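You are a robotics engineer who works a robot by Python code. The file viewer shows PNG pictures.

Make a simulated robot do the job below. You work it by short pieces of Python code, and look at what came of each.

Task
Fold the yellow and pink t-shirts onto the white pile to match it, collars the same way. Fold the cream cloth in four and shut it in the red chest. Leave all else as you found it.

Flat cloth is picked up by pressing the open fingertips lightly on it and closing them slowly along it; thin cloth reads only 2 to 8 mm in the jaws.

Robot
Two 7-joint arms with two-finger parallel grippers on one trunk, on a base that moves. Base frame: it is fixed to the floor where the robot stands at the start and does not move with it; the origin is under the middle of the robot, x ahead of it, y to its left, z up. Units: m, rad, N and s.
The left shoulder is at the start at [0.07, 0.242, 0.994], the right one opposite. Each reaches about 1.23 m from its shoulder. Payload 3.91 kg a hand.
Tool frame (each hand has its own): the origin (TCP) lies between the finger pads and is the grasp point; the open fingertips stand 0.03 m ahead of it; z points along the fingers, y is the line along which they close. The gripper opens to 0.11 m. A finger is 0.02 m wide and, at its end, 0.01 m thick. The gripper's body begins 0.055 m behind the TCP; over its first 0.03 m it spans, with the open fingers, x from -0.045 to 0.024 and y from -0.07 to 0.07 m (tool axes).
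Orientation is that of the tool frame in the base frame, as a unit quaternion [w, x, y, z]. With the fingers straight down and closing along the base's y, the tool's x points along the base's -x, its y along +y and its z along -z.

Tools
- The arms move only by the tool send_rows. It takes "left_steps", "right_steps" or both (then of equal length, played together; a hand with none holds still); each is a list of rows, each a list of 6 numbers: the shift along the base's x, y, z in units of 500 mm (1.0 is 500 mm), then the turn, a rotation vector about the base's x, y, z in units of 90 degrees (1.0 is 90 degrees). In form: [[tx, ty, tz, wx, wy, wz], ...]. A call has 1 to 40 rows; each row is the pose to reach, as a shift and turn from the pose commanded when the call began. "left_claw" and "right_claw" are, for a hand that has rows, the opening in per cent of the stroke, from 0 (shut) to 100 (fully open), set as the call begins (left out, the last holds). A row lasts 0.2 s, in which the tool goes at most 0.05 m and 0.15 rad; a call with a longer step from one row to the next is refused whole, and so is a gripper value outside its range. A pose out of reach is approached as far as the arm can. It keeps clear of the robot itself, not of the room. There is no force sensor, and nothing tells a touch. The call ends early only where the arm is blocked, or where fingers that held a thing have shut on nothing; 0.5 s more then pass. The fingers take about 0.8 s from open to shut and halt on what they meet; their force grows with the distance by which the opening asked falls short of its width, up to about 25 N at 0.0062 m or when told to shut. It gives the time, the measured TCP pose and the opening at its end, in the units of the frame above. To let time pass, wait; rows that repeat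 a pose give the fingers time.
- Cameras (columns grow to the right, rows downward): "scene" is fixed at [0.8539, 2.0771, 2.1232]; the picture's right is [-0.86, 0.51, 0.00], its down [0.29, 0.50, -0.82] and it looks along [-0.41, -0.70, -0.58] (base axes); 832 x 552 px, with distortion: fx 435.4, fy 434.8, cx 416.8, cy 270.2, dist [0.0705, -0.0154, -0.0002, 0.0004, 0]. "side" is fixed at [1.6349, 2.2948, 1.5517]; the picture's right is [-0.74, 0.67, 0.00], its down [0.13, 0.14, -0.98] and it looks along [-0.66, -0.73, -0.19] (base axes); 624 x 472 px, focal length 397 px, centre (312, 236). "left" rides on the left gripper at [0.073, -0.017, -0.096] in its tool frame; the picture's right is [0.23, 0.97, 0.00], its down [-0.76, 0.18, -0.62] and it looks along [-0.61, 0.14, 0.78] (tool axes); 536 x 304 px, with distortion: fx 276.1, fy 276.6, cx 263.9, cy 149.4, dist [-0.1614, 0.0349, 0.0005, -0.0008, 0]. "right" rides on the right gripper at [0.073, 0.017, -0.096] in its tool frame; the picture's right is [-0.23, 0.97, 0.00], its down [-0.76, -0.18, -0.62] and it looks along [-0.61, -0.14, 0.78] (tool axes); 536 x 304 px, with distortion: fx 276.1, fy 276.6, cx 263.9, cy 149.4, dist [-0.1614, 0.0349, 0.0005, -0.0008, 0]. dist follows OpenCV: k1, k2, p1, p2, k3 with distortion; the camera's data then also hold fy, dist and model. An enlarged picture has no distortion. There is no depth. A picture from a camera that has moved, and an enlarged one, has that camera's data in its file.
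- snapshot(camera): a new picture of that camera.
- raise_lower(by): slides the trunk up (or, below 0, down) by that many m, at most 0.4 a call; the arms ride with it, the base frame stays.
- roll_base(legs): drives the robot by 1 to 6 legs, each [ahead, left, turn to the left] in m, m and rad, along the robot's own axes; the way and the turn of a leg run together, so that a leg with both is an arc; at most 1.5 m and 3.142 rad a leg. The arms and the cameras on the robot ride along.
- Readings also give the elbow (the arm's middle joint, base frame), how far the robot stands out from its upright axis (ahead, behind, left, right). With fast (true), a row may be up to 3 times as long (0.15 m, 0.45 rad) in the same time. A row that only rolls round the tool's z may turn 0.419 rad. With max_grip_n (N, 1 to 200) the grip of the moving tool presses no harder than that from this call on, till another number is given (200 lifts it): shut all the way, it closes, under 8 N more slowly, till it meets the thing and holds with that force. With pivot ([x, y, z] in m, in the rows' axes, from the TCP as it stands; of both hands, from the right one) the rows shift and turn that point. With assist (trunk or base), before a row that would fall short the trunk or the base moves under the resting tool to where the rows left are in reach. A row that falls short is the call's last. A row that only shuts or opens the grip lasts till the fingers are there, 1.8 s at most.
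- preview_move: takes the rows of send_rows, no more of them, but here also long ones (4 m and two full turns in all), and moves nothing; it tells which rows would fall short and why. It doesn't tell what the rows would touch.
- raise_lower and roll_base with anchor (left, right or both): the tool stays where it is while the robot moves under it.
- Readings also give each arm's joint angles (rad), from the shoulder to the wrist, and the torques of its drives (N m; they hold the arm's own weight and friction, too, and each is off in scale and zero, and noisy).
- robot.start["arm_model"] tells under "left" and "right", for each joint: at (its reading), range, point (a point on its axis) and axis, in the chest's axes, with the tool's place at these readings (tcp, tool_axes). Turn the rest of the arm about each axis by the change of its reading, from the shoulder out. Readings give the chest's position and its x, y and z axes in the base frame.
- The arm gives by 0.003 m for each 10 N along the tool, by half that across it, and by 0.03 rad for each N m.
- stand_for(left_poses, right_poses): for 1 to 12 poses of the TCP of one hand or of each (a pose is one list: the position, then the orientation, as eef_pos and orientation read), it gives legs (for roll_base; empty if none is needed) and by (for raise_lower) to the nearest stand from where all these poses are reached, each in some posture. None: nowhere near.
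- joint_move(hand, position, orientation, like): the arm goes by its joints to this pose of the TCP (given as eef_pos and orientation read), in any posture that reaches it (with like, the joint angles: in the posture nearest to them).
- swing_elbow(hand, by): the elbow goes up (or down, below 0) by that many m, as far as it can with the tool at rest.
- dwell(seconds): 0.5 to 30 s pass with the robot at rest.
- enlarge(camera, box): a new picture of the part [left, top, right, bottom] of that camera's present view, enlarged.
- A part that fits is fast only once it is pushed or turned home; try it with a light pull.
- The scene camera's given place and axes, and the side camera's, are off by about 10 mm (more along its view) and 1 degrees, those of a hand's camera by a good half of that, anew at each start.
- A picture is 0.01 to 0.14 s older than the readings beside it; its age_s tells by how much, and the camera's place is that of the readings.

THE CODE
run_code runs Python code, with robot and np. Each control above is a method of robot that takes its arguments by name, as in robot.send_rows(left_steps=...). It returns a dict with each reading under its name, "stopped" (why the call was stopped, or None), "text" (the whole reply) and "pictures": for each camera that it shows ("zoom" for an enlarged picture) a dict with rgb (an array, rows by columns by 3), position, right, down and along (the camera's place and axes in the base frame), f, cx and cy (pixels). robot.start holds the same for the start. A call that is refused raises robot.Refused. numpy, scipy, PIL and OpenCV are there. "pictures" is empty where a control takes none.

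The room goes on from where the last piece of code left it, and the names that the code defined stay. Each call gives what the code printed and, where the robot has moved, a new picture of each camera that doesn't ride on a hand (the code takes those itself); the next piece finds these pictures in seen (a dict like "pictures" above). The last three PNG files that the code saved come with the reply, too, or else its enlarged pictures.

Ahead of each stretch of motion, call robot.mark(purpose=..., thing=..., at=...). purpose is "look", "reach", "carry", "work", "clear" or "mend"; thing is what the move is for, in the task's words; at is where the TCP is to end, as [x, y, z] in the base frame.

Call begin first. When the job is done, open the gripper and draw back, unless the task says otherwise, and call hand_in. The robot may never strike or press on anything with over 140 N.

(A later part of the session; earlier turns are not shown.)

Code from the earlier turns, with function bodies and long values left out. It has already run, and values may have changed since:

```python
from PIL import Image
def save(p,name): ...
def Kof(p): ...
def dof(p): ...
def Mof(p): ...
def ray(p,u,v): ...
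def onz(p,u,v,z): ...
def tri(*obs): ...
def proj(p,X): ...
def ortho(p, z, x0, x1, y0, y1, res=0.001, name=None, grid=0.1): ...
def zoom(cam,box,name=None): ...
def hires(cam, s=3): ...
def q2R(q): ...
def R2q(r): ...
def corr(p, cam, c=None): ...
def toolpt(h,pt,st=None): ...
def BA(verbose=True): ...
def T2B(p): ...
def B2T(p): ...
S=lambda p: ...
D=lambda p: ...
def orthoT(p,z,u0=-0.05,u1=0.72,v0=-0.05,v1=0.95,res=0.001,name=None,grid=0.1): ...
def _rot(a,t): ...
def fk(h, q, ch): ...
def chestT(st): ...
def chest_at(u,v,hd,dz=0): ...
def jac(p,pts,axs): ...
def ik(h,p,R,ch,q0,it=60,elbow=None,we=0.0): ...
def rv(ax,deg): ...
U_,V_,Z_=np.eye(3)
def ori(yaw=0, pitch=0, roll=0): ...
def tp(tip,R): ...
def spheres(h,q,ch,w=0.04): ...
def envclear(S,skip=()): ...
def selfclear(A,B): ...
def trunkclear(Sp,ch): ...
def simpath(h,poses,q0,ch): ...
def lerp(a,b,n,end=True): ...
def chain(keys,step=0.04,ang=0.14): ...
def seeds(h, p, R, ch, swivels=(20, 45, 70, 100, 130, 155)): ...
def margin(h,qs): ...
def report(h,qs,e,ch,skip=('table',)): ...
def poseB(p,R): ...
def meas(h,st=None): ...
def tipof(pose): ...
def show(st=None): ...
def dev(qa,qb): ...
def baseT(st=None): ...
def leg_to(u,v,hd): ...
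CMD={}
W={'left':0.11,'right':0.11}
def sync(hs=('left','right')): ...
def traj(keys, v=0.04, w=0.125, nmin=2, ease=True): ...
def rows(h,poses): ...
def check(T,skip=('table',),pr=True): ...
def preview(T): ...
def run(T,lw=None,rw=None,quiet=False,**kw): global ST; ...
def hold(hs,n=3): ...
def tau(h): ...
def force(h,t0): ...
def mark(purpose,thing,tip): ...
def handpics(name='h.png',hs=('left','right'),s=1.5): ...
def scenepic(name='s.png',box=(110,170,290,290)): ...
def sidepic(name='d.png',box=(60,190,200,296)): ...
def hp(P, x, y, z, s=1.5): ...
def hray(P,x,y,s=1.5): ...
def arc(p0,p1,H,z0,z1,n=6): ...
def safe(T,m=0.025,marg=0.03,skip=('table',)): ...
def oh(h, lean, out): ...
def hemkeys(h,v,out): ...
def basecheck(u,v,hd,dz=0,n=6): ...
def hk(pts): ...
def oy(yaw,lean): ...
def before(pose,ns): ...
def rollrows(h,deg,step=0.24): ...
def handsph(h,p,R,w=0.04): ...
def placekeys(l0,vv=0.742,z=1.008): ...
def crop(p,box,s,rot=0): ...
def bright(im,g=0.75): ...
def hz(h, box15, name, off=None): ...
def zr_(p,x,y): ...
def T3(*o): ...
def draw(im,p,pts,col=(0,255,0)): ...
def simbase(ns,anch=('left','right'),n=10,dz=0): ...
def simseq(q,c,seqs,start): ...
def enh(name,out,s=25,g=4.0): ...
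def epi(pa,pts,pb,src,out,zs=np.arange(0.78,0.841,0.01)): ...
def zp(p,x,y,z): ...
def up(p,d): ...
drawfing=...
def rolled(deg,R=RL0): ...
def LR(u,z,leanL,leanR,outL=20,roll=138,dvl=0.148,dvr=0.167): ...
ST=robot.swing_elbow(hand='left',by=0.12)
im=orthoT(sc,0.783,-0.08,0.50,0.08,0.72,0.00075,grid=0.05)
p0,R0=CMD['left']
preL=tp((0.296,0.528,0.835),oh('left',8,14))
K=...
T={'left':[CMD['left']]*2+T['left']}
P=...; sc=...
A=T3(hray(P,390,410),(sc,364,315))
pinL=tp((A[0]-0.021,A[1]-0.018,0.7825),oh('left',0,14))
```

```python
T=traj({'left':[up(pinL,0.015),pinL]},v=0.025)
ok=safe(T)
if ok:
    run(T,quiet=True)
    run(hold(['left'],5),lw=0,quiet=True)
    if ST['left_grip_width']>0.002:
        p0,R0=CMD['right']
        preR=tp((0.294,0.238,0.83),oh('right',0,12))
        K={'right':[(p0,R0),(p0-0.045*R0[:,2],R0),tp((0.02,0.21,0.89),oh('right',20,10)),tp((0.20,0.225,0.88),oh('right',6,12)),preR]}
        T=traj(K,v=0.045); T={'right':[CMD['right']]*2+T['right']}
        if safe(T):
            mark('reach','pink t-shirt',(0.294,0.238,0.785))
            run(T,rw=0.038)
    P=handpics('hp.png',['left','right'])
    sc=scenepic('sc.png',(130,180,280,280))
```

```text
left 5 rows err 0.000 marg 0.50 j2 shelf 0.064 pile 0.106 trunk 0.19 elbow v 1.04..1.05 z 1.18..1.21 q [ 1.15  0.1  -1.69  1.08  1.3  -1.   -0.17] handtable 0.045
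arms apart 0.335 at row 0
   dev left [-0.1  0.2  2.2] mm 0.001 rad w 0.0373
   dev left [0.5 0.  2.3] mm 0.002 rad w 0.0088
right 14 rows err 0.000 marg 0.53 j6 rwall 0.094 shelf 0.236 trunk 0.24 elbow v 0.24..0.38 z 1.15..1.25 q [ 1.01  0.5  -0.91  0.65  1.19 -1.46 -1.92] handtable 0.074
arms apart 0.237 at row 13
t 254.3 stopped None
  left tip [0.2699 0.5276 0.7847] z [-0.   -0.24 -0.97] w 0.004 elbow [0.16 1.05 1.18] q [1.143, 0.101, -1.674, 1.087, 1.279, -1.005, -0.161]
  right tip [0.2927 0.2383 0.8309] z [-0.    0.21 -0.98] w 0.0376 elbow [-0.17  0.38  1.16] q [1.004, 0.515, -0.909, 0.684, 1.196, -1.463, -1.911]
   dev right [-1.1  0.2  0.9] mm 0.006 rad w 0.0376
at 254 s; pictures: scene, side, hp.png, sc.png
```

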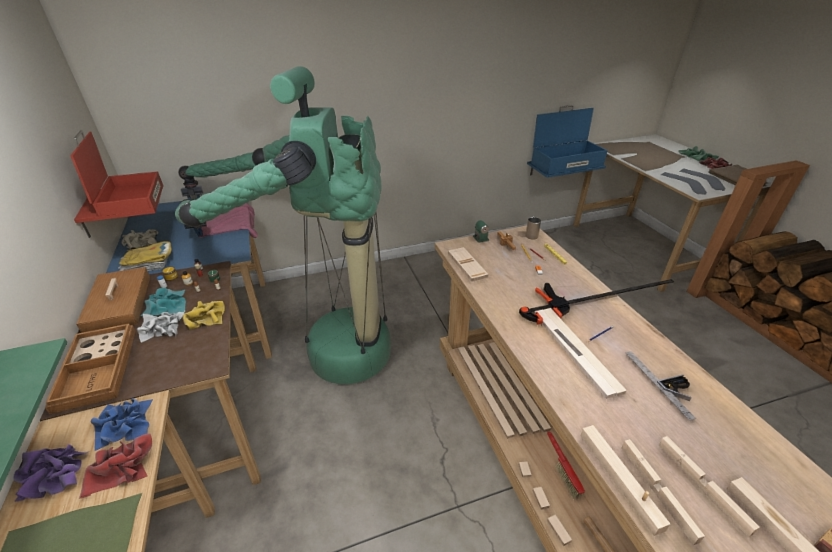

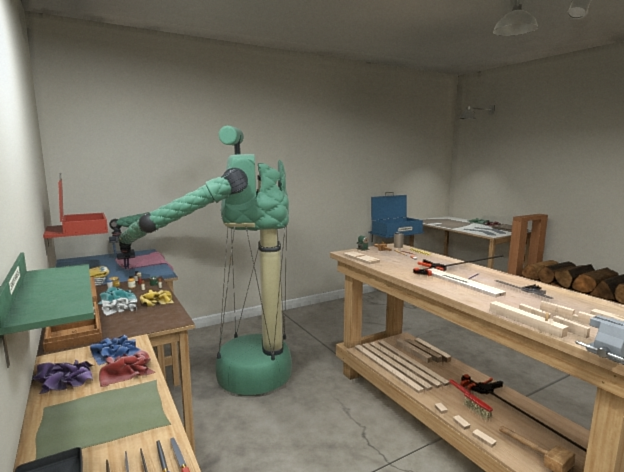

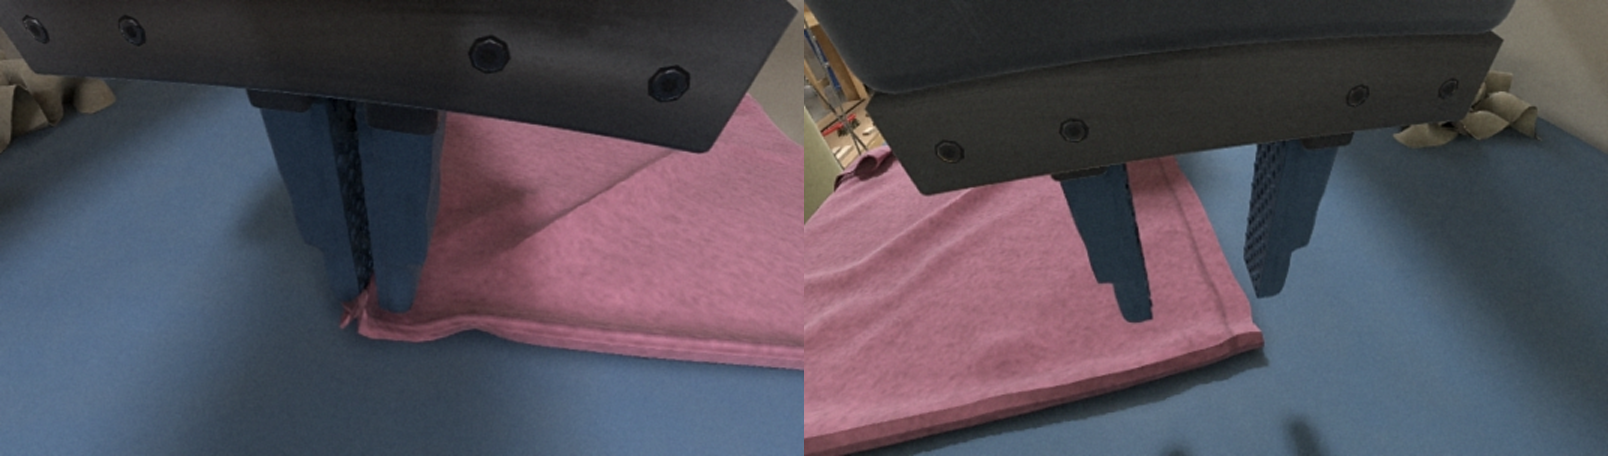

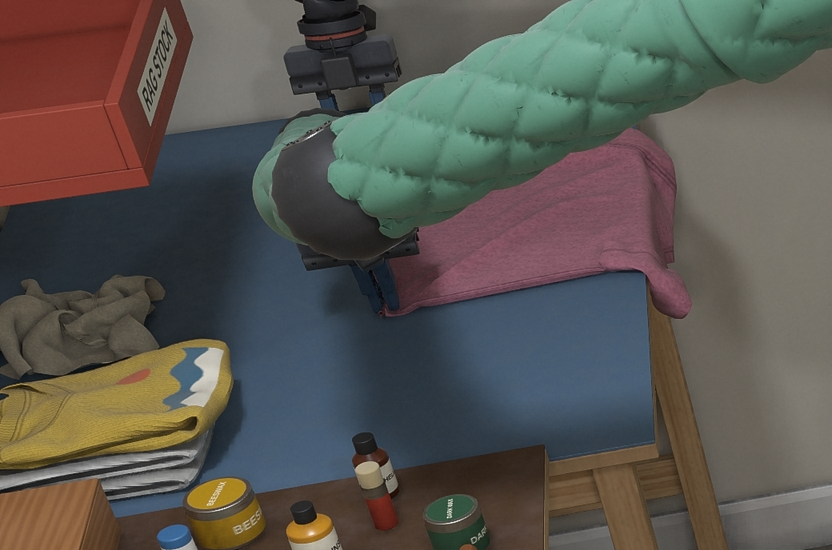

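```python
C=hp(P,1263,343,0.787); print(C,hp(P,1250,305,0.784),hp(P,1000,400,0.787))
pinR=tp((C[0]-0.021,C[1]+0.018,0.7825),oh('right',0,12))
drawfing(P,{'right':pinR},W,'hp.png')
```

```text
[0.3192 0.2365 0.787 ] [0.3208 0.2624 0.784 ] [0.1991 0.2341 0.787 ]
at 254 s; pictures: hp.png
```

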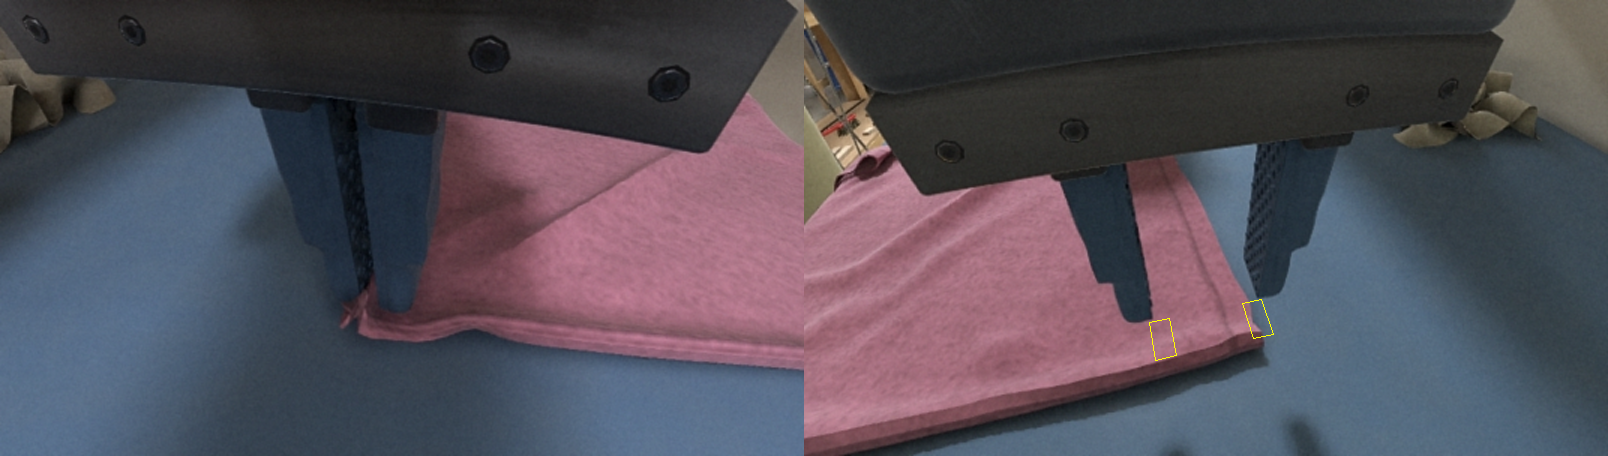

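```python
T=traj({'right':[up(pinR,0.015),pinR]},v=0.025)
if safe(T):
    run(T,quiet=True)
    run(hold(['right'],6),rw=0,quiet=True)
span=np.linalg.norm((tipof(pinL)-tipof(pinR))[:2]); print(span)
vc=0.388; hs=span/2+0.004
K={'left':[tp((0.283,vc+hs-0.003,0.793),oh('left',3,14)),tp((0.33,vc+hs,0.797),oh('left',14,14)),tp((0.372,vc+hs,0.792),oh('left',22,14))],
   'right':[tp((0.300,vc-hs+0.003,0.793),oh('right',2,12)),tp((0.33,vc-hs,0.797),oh('right',10,12)),tp((0.372,vc-hs,0.792),oh('right',20,12))]}
T=traj(K,v=0.025)
if ST['right_grip_width']>0.002 and safe(T):
    mark('work','pink t-shirt',(0.372,vc-hs,0.792))
    run(T)
    P=handpics('hp.png',['left','right'])
    sc=scenepic('sc.png',(130,180,280,280))
```

```text
right 5 rows err 0.000 marg 0.54 j4 rwall 0.123 shelf 0.225 trunk 0.23 elbow v 0.38..0.40 z 1.15..1.16 q [ 0.99  0.45 -0.92  0.58  1.19 -1.4  -1.95] handtable 0.045
arms apart 0.217 at row 4
   dev right [-1.   0.8  2.3] mm 0.002 rad w 0.0376
   dev right [-0.4  0.7  2.2] mm 0.006 rad w 0.0032
0.2747629969864514
left 6 rows err 0.000 marg 0.48 j2 shelf 0.064 pile 0.070 trunk 0.19 elbow v 1.03..1.04 z 1.18..1.20 q [ 1.2   0.07 -1.79  1.01  0.95 -0.89 -0.02] handtable 0.047
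right 6 rows err 0.000 marg 0.48 j4 rwall 0.126 shelf 0.230 trunk 0.23 elbow v 0.39..0.41 z 1.14..1.15 q [ 0.99  0.41 -0.8   0.51  1.25 -1.11 -2.13] handtable 0.049
arms apart 0.219 at row 0
t 263.7 stopped None
  left tip [0.3716 0.5294 0.7923] z [ 0.36 -0.25 -0.9 ] w 0.004 elbow [0.16 1.03 1.2 ] q [1.211, 0.079, -1.806, 1.028, 0.949, -0.878, 0.003]
  right tip [0.3704 0.2476 0.7919] z [ 0.33  0.21 -0.92] w 0.0029 elbow [-0.15  0.41  1.14] q [0.969, 0.429, -0.789, 0.559, 1.234, -1.117, -2.101]
   dev left [-0.4  0.1  0.3] mm 0.004 rad w 0.004
   dev right [-1.6  1.  -0.1] mm 0.002 rad w 0.0029
at 264 s; pictures: scene, side, hp.png, sc.png
```

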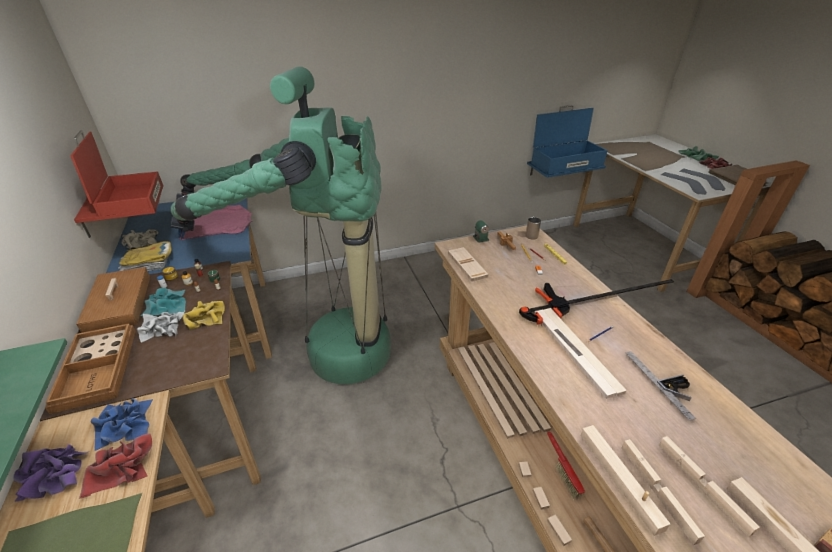

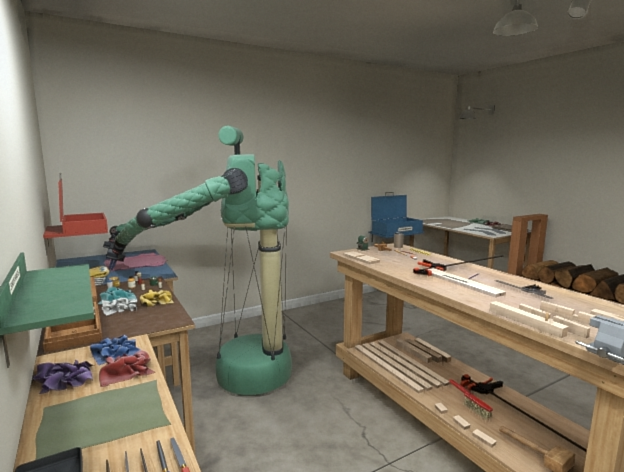

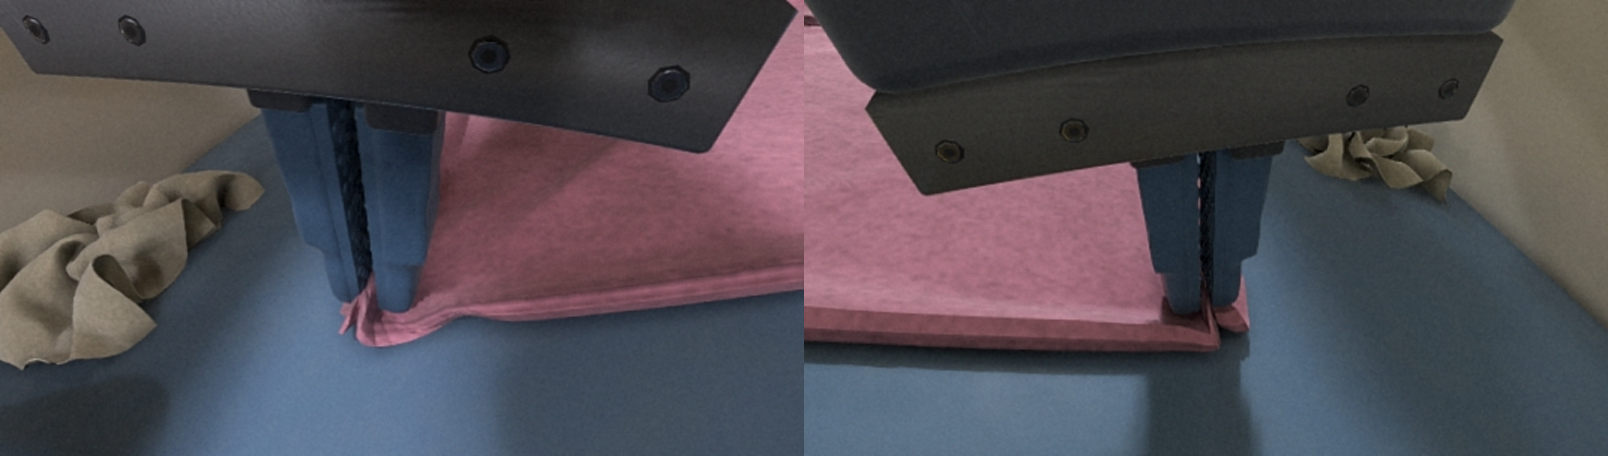

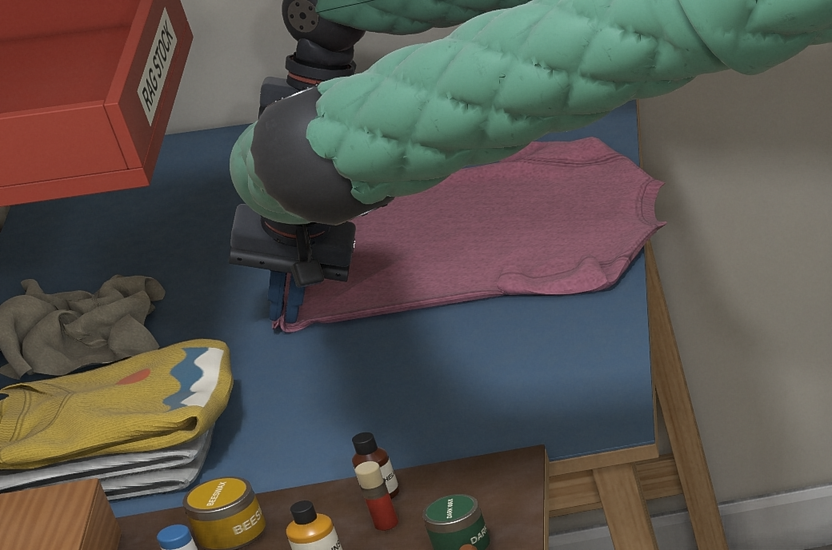

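```python
s2=scenepic('a.png',(212,198,258,240))
im=orthoT(s2,0.785,-0.05,0.25,0.15,0.62,0.0005,grid=0.05); Image.fromarray(bright(im)).save('o.png')
d2=sidepic('b.png',(130,245,178,275))
```

```text
at 264 s; pictures: a.png, o.png, b.png
```

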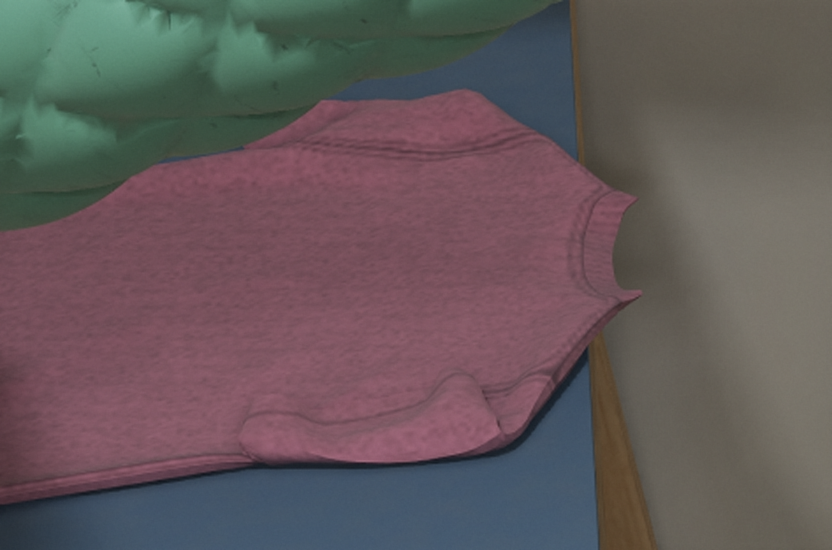

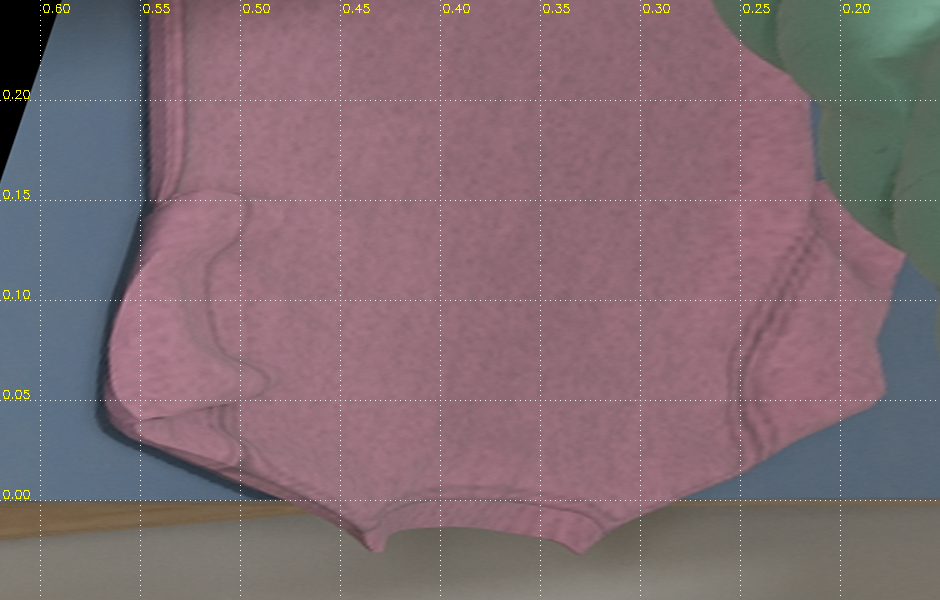

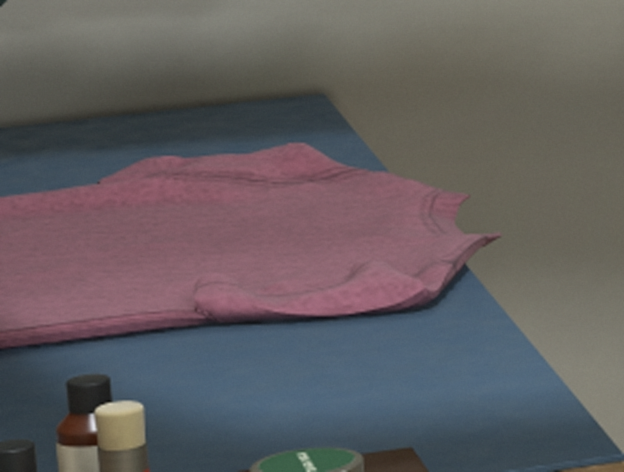

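```python
def LRh(u,z,lean,d=0.0): return tp((u,vc+hs+d,z),oh('left',lean,16)),tp((u,vc-hs-d,z),oh('right',lean,10))
way=[LRh(0.345,0.86,22),LRh(0.22,1.04,25),LRh(0.05,1.19,28),LRh(-0.06,1.20,28)]
K={'left':[w[0] for w in way],'right':[w[1] for w in way]}
T=traj(K,v=0.047)
if safe(T):
    mark('mend','pink t-shirt',(-0.06,vc-hs,1.20))
    run(T)
    P=handpics('hp.png',['left','right'])
    sc=scenepic('sc.png',(190,150,310,260)); sd=sidepic('sd.png',(120,190,220,290))
```

```text
left 16 rows err 0.000 marg 0.33 j6 shelf 0.056 pile 0.084 trunk 0.20 elbow v 0.95..1.08 z 1.21..1.42 q [ 1.61 -0.04 -1.61  2.    1.05 -1.68  0.75] handtable 0.066
right 16 rows err 0.000 marg 0.50 j4 rwall 0.129 shelf 0.208 trunk 0.23 elbow v 0.22..0.39 z 1.13..1.47 q [ 0.42  1.72 -0.52  2.02  1.86 -0.94 -1.69] handtable 0.068
arms apart 0.224 at row 15
t 268.3 stopped None
  left tip [-0.0602  0.5307  1.201 ] z [ 0.45 -0.27 -0.85] w 0.004 elbow [0.18 0.97 1.42] q [1.609, -0.026, -1.611, 2.012, 1.045, -1.672, 0.745]
  right tip [-0.061   0.2472  1.2003] z [ 0.46  0.18 -0.87] w 0.0029 elbow [-0.67  0.25  1.45] q [0.532, 1.682, -0.602, 2.019, 1.82, -0.981, -1.656]
   dev left [-0.2  1.3  1. ] mm 0.004 rad w 0.004
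   dev right [-0.9  0.4  0.3] mm 0.006 rad w 0.0029
at 269 s; pictures: scene, side, hp.png, sc.png, sd.png
```

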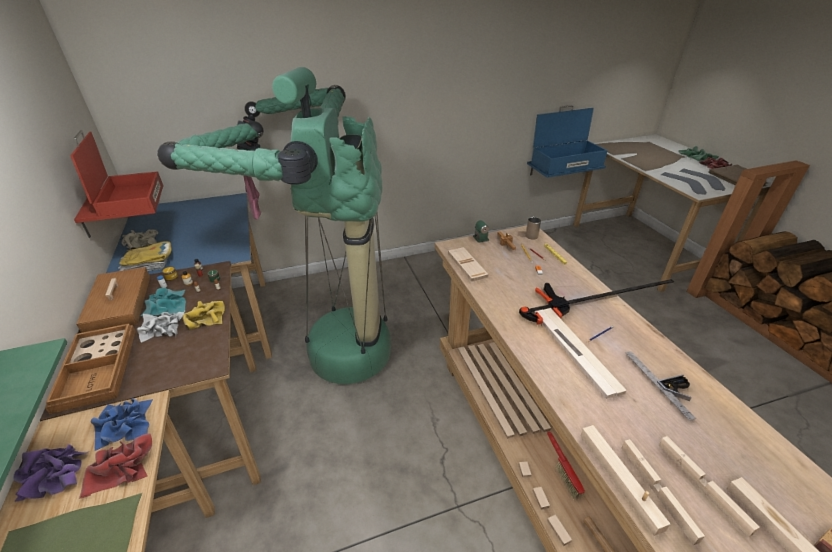

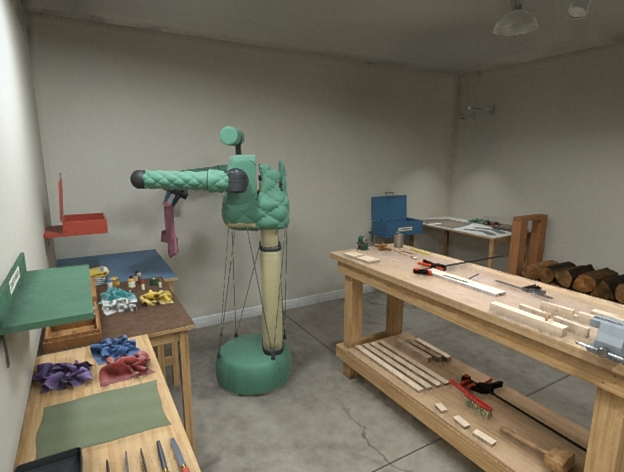

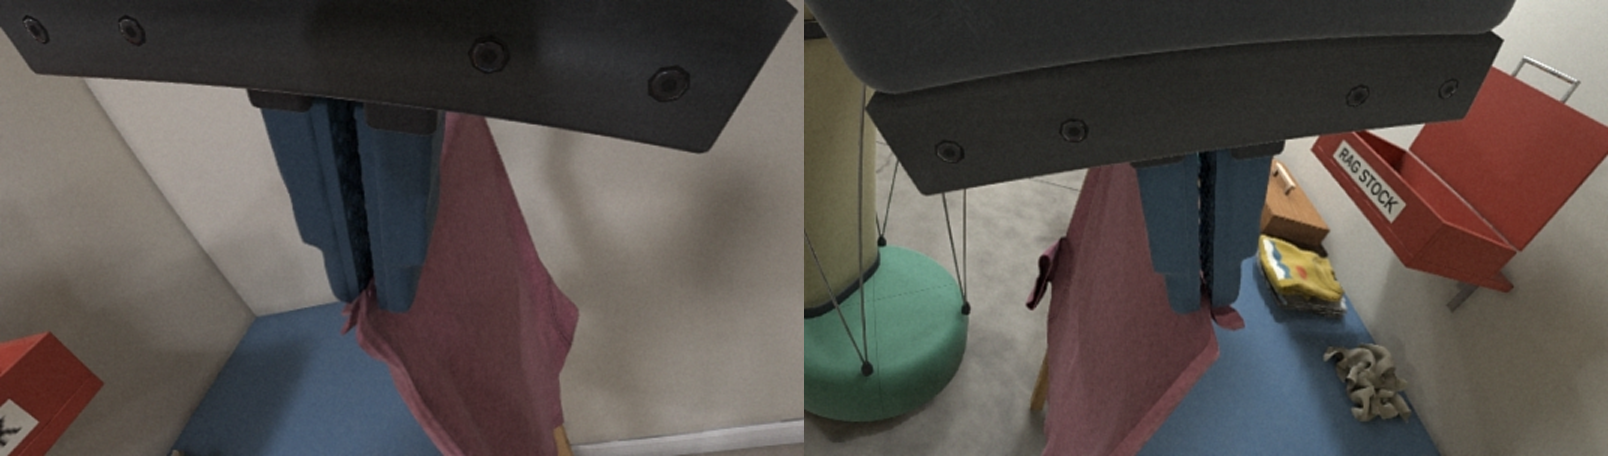

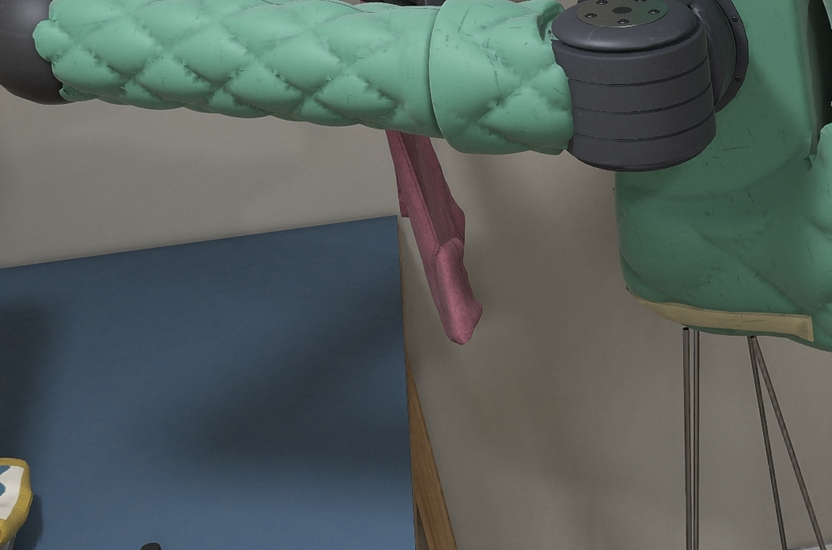

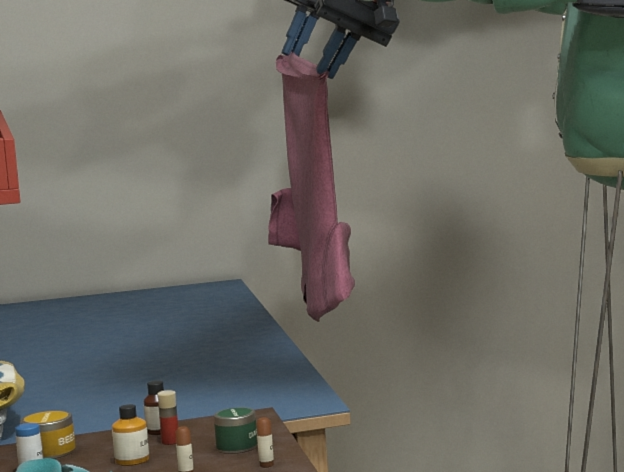

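```python
pR=hz('right',(990,210,1110,330),'a.png')
s2=scenepic('b.png',(240,190,275,224))
d2=sidepic('c.png',(155,215,190,245))
d2=sidepic('c.png',(150,215,195,260))
```

```text
at 271 s; pictures: a.png, b.png, c.png
```

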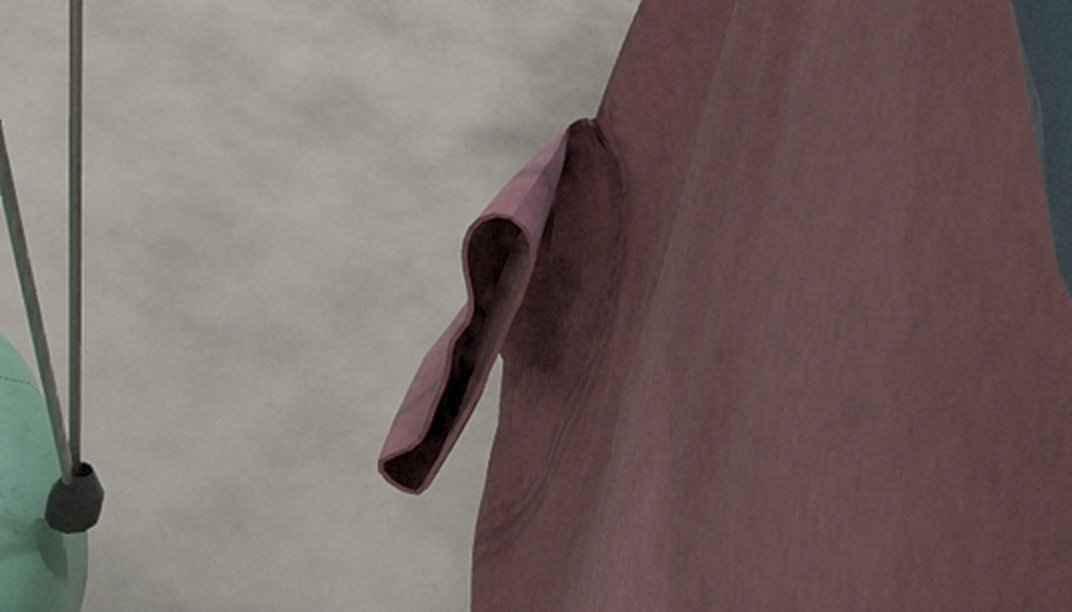

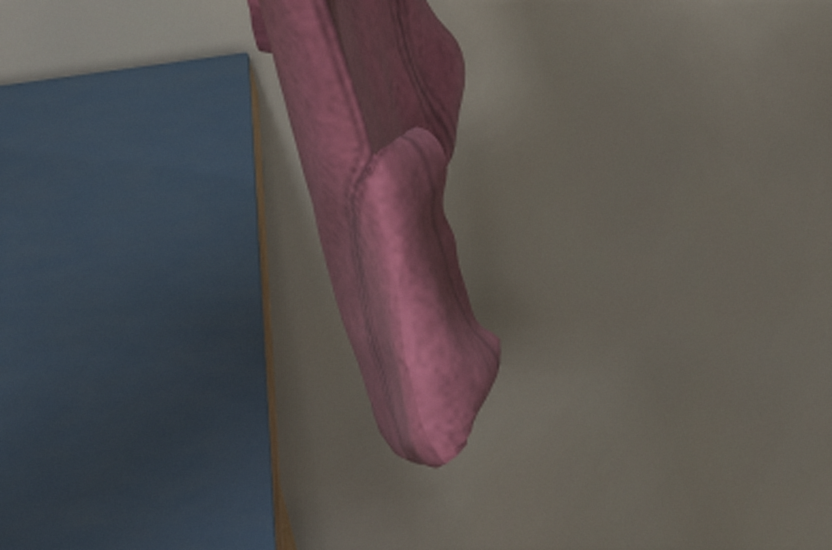

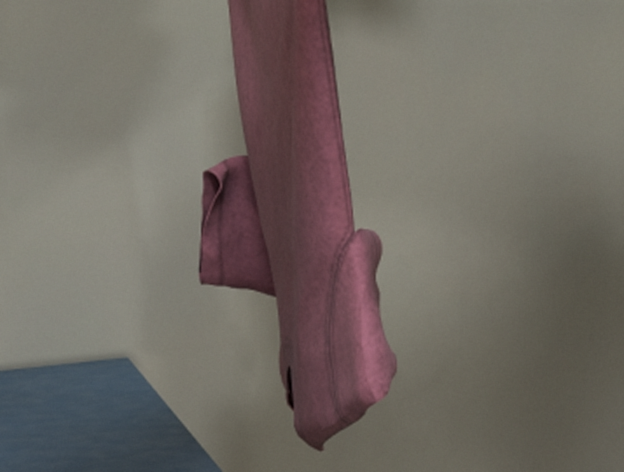

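```python
T3((d2,201,283),(s2,259,49))
T3((d2,320,449),(s2,437,466))
T3((d2,362,230),(s2,420,128))
for v in (0.2,0.23,0.26,0.3):
    out=[]
    for x,y in((201,283),(205,170),(245,157),(273,295)):
        a=B2T(onz(d2,x,y,0.7)); b=B2T(d2['position']); out.append(np.round(b+(a-b)*(v-b[1])/(a[1]-b[1]),3))
    print(v,out)
pL=hz('left',(480,240,640,456),'a.png')
```

```text
[-0.0206  0.2244  0.8827] [0.0005 0.0005]
[-0.0619  0.441   0.7954] [0.0035 0.0035]
[-0.0885  0.4964  0.9635] [0.002 0.002]
0.2 [array([-0.025,  0.2  ,  0.877]), array([-0.033,  0.2  ,  0.964]), array([-0.063,  0.2  ,  0.971]), array([-0.076,  0.2  ,  0.863])]
0.23 [array([-0.02 ,  0.23 ,  0.884]), array([-0.029,  0.23 ,  0.969]), array([-0.058,  0.23 ,  0.976]), array([-0.071,  0.23 ,  0.869])]
0.26 [array([-0.015,  0.26 ,  0.89 ]), array([-0.024,  0.26 ,  0.974]), array([-0.053,  0.26 ,  0.982]), array([-0.066,  0.26 ,  0.875])]
0.3 [array([-0.009,  0.3  ,  0.898]), array([-0.017,  0.3  ,  0.982]), array([-0.046,  0.3  ,  0.989]), array([-0.059,  0.3  ,  0.884])]
at 271 s; pictures: a.png
```

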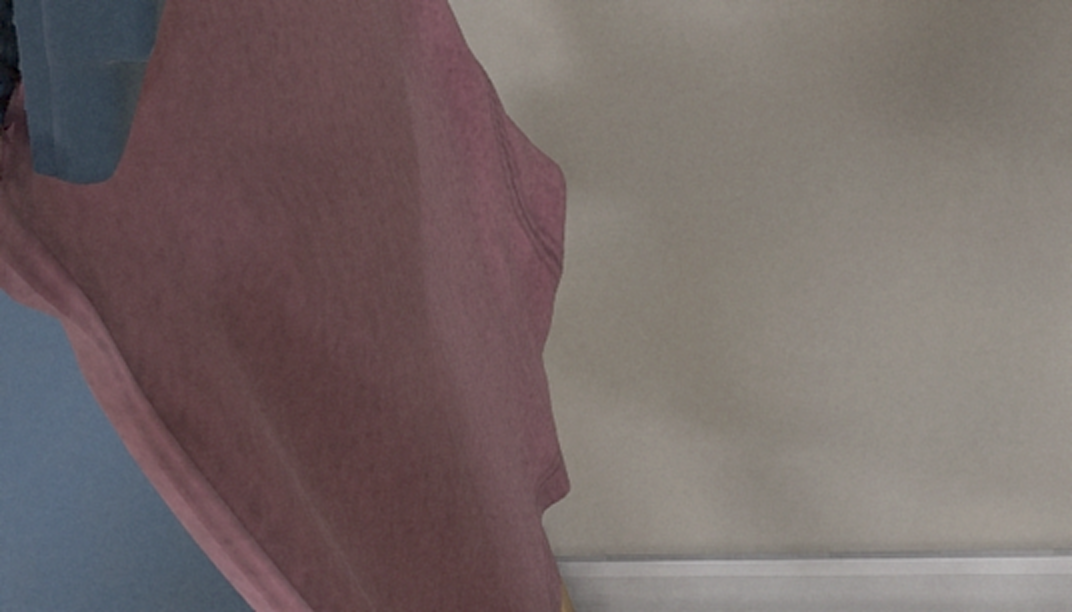

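```python
def LRy(u,v,z,yaw,lean,oL=16,oR=8):
    Rz=rv(Z_,yaw); c=np.array([u,v,z])
    return tp(c+Rz@np.array([0,hs,0]),Rz@oh('left',lean,oL)),tp(c+Rz@np.array([0,-hs,0]),Rz@oh('right',lean,oR))
way=[LRy(-0.075,0.33,1.05,-14,20),LRy(-0.015,0.36,1.047,-15,18),LRy(0.055,0.405,1.048,-7,18),LRy(0.16,0.41,1.003,0,18)]
K={'left':[w[0] for w in way],'right':[w[1] for w in way]}
T=traj(K,v=0.032)
if safe(T):
    mark('work','pink t-shirt',(0.372,0.26,0.792))
    run(T)
    P=handpics('hp.png',['left','right'])
    sc=scenepic('sc.png',(190,170,290,260)); sd=sidepic('sd.png',(120,210,210,300))
```

```text
left 17 rows err 0.000 marg 0.34 j2 shelf 0.180 pile 0.307 trunk 0.20 elbow v 0.94..1.09 z 1.31..1.40 q [ 1.41  0.22 -1.75  1.73  0.98 -1.23  0.4 ] handtable 0.260
right 17 rows err 0.000 marg 0.51 j4 rwall 0.098 shelf 0.265 trunk 0.28 elbow v 0.22..0.26 z 1.18..1.46 q [ 0.74  0.98 -0.73  1.59  1.27 -1.36 -1.56] handtable 0.261
arms apart 0.222 at row 4
t 275.8 stopped None
  left tip [0.1605 0.552  1.0024] z [ 0.3  -0.27 -0.91] w 0.004 elbow [0.21 1.09 1.31] q [1.414, 0.218, -1.756, 1.733, 0.963, -1.236, 0.407]
  right tip [0.1593 0.2685 1.0029] z [ 0.31  0.14 -0.94] w 0.0029 elbow [-0.42  0.26  1.19] q [0.742, 0.988, -0.737, 1.597, 1.279, -1.346, -1.557]
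   dev left [ 0.4  0.5 -0.6] mm 0.005 rad w 0.004
   dev right [-0.7 -0.3 -0.2] mm 0.007 rad w 0.0029
at 276 s; pictures: scene, side, hp.png, sc.png, sd.png
```

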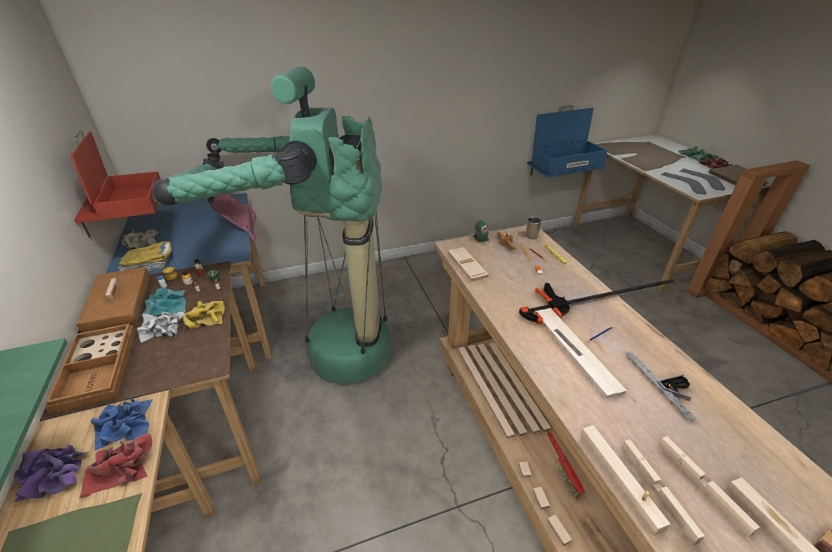

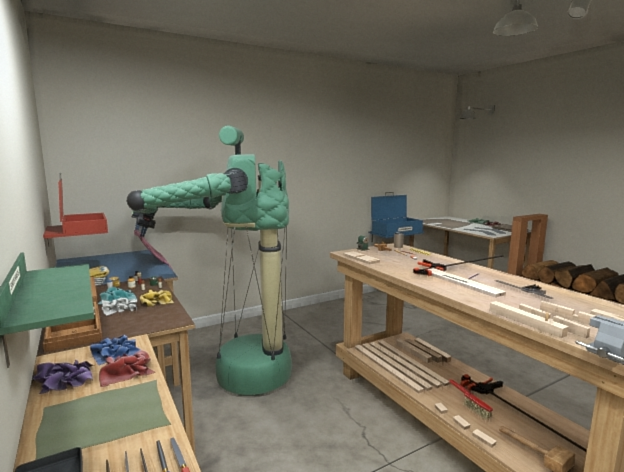

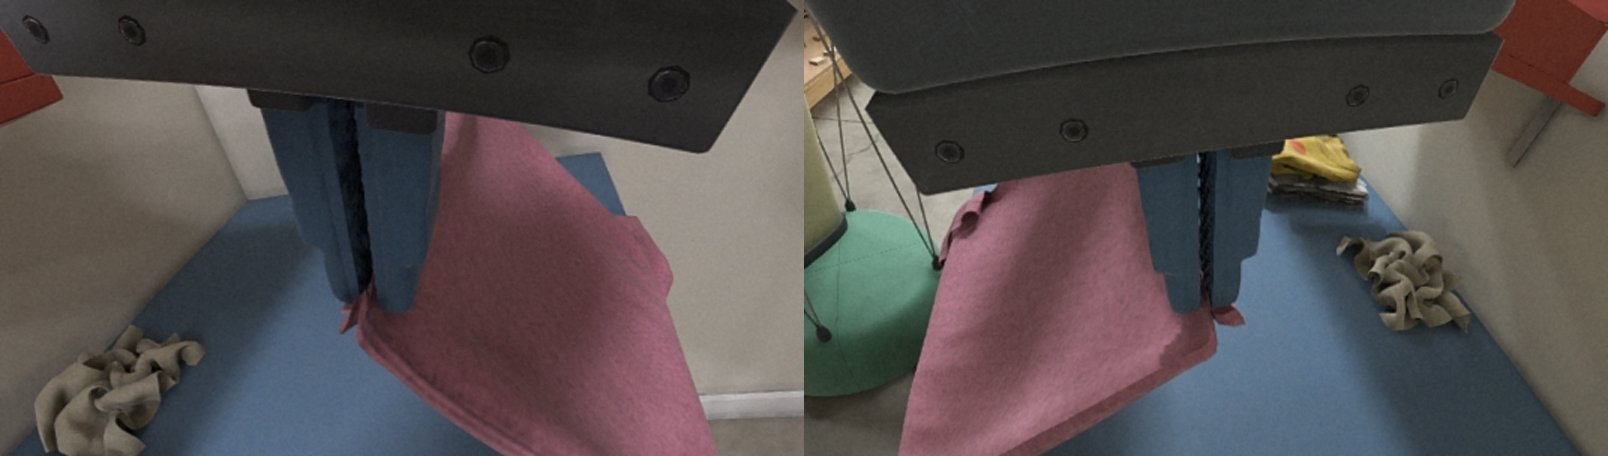

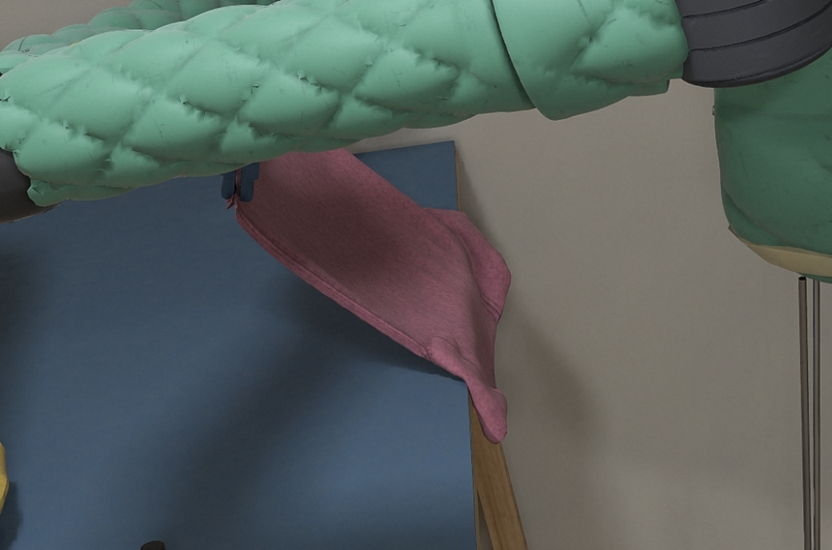

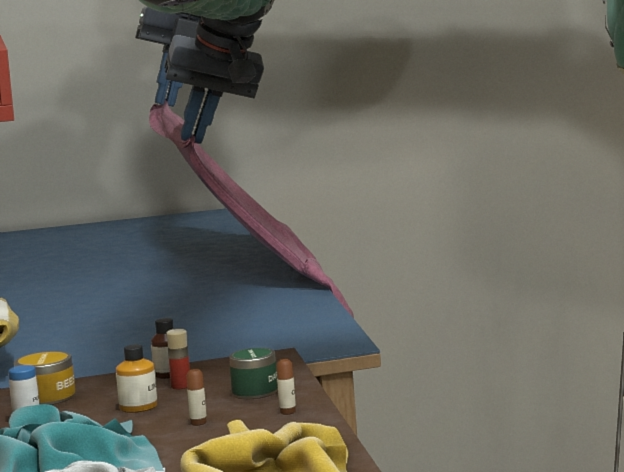

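```python
pL=hz('left',(560,170,720,340),'a.png')
s2=scenepic('b.png',(232,198,268,230))
```

```text
at 276 s; pictures: a.png, b.png
```

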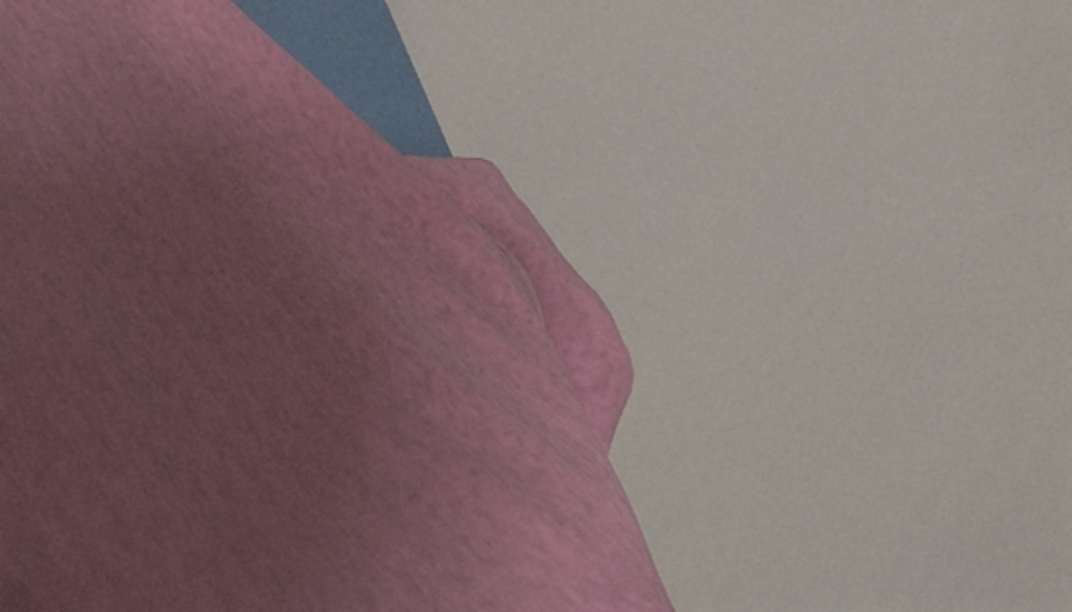

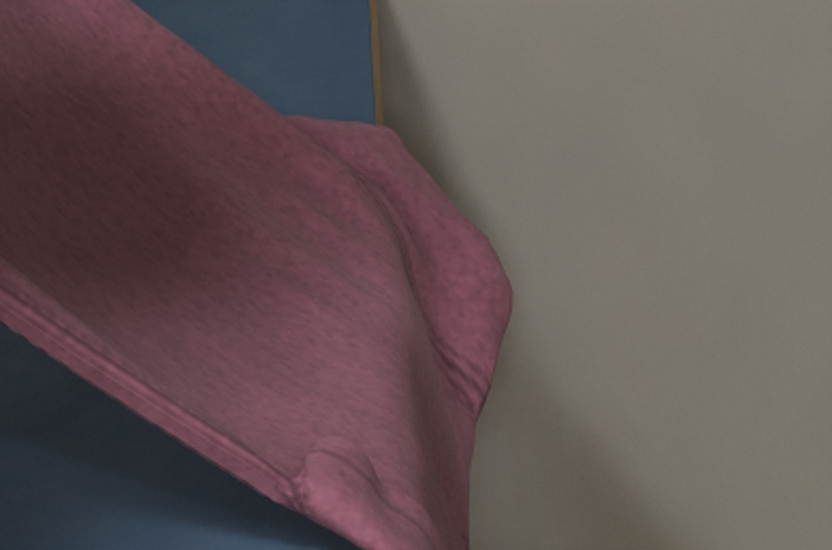

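```python
way=[LRy(0.255,0.405,0.895,0,19,15,10),LRy(0.308,0.40,0.82,0,20,14,12),LRy(0.372,0.398,0.792,0,21,14,12)]
K={'left':[w[0] for w in way],'right':[w[1] for w in way]}
T=traj(K,v=0.036)
if safe(T):
    run(T)
    sc=scenepic('sc.png',(150,190,270,270))
    im=orthoT(sc,0.785,-0.05,0.45,0.12,0.66,0.0007,grid=0.05); Image.fromarray(bright(im)).save('o.png')
```

```text
left 11 rows err 0.000 marg 0.50 j2 shelf 0.059 pile 0.067 trunk 0.20 elbow v 1.03..1.09 z 1.21..1.31 q [ 1.22  0.09 -1.83  1.04  1.   -0.87 -0.01] handtable 0.048
right 11 rows err 0.000 marg 0.56 j4 rwall 0.137 shelf 0.225 trunk 0.22 elbow v 0.26..0.41 z 1.11..1.18 q [ 0.96  0.44 -0.81  0.59  1.25 -1.1  -2.08] handtable 0.048
arms apart 0.223 at row 0
t 279.5 stopped None
  left tip [0.3721 0.5398 0.7921] z [ 0.35 -0.24 -0.91] w 0.004 elbow [0.17 1.04 1.21] q [1.225, 0.094, -1.829, 1.044, 0.988, -0.874, 0.003]
  right tip [0.3713 0.2565 0.7916] z [ 0.35  0.21 -0.91] w 0.0029 elbow [-0.16  0.41  1.13] q [0.953, 0.445, -0.806, 0.606, 1.253, -1.101, -2.086]
   dev left [0.1 0.3 0.1] mm 0.005 rad w 0.004
   dev right [-0.6 -0.3 -0.4] mm 0.006 rad w 0.0029
at 280 s; pictures: scene, side, sc.png, o.png
```

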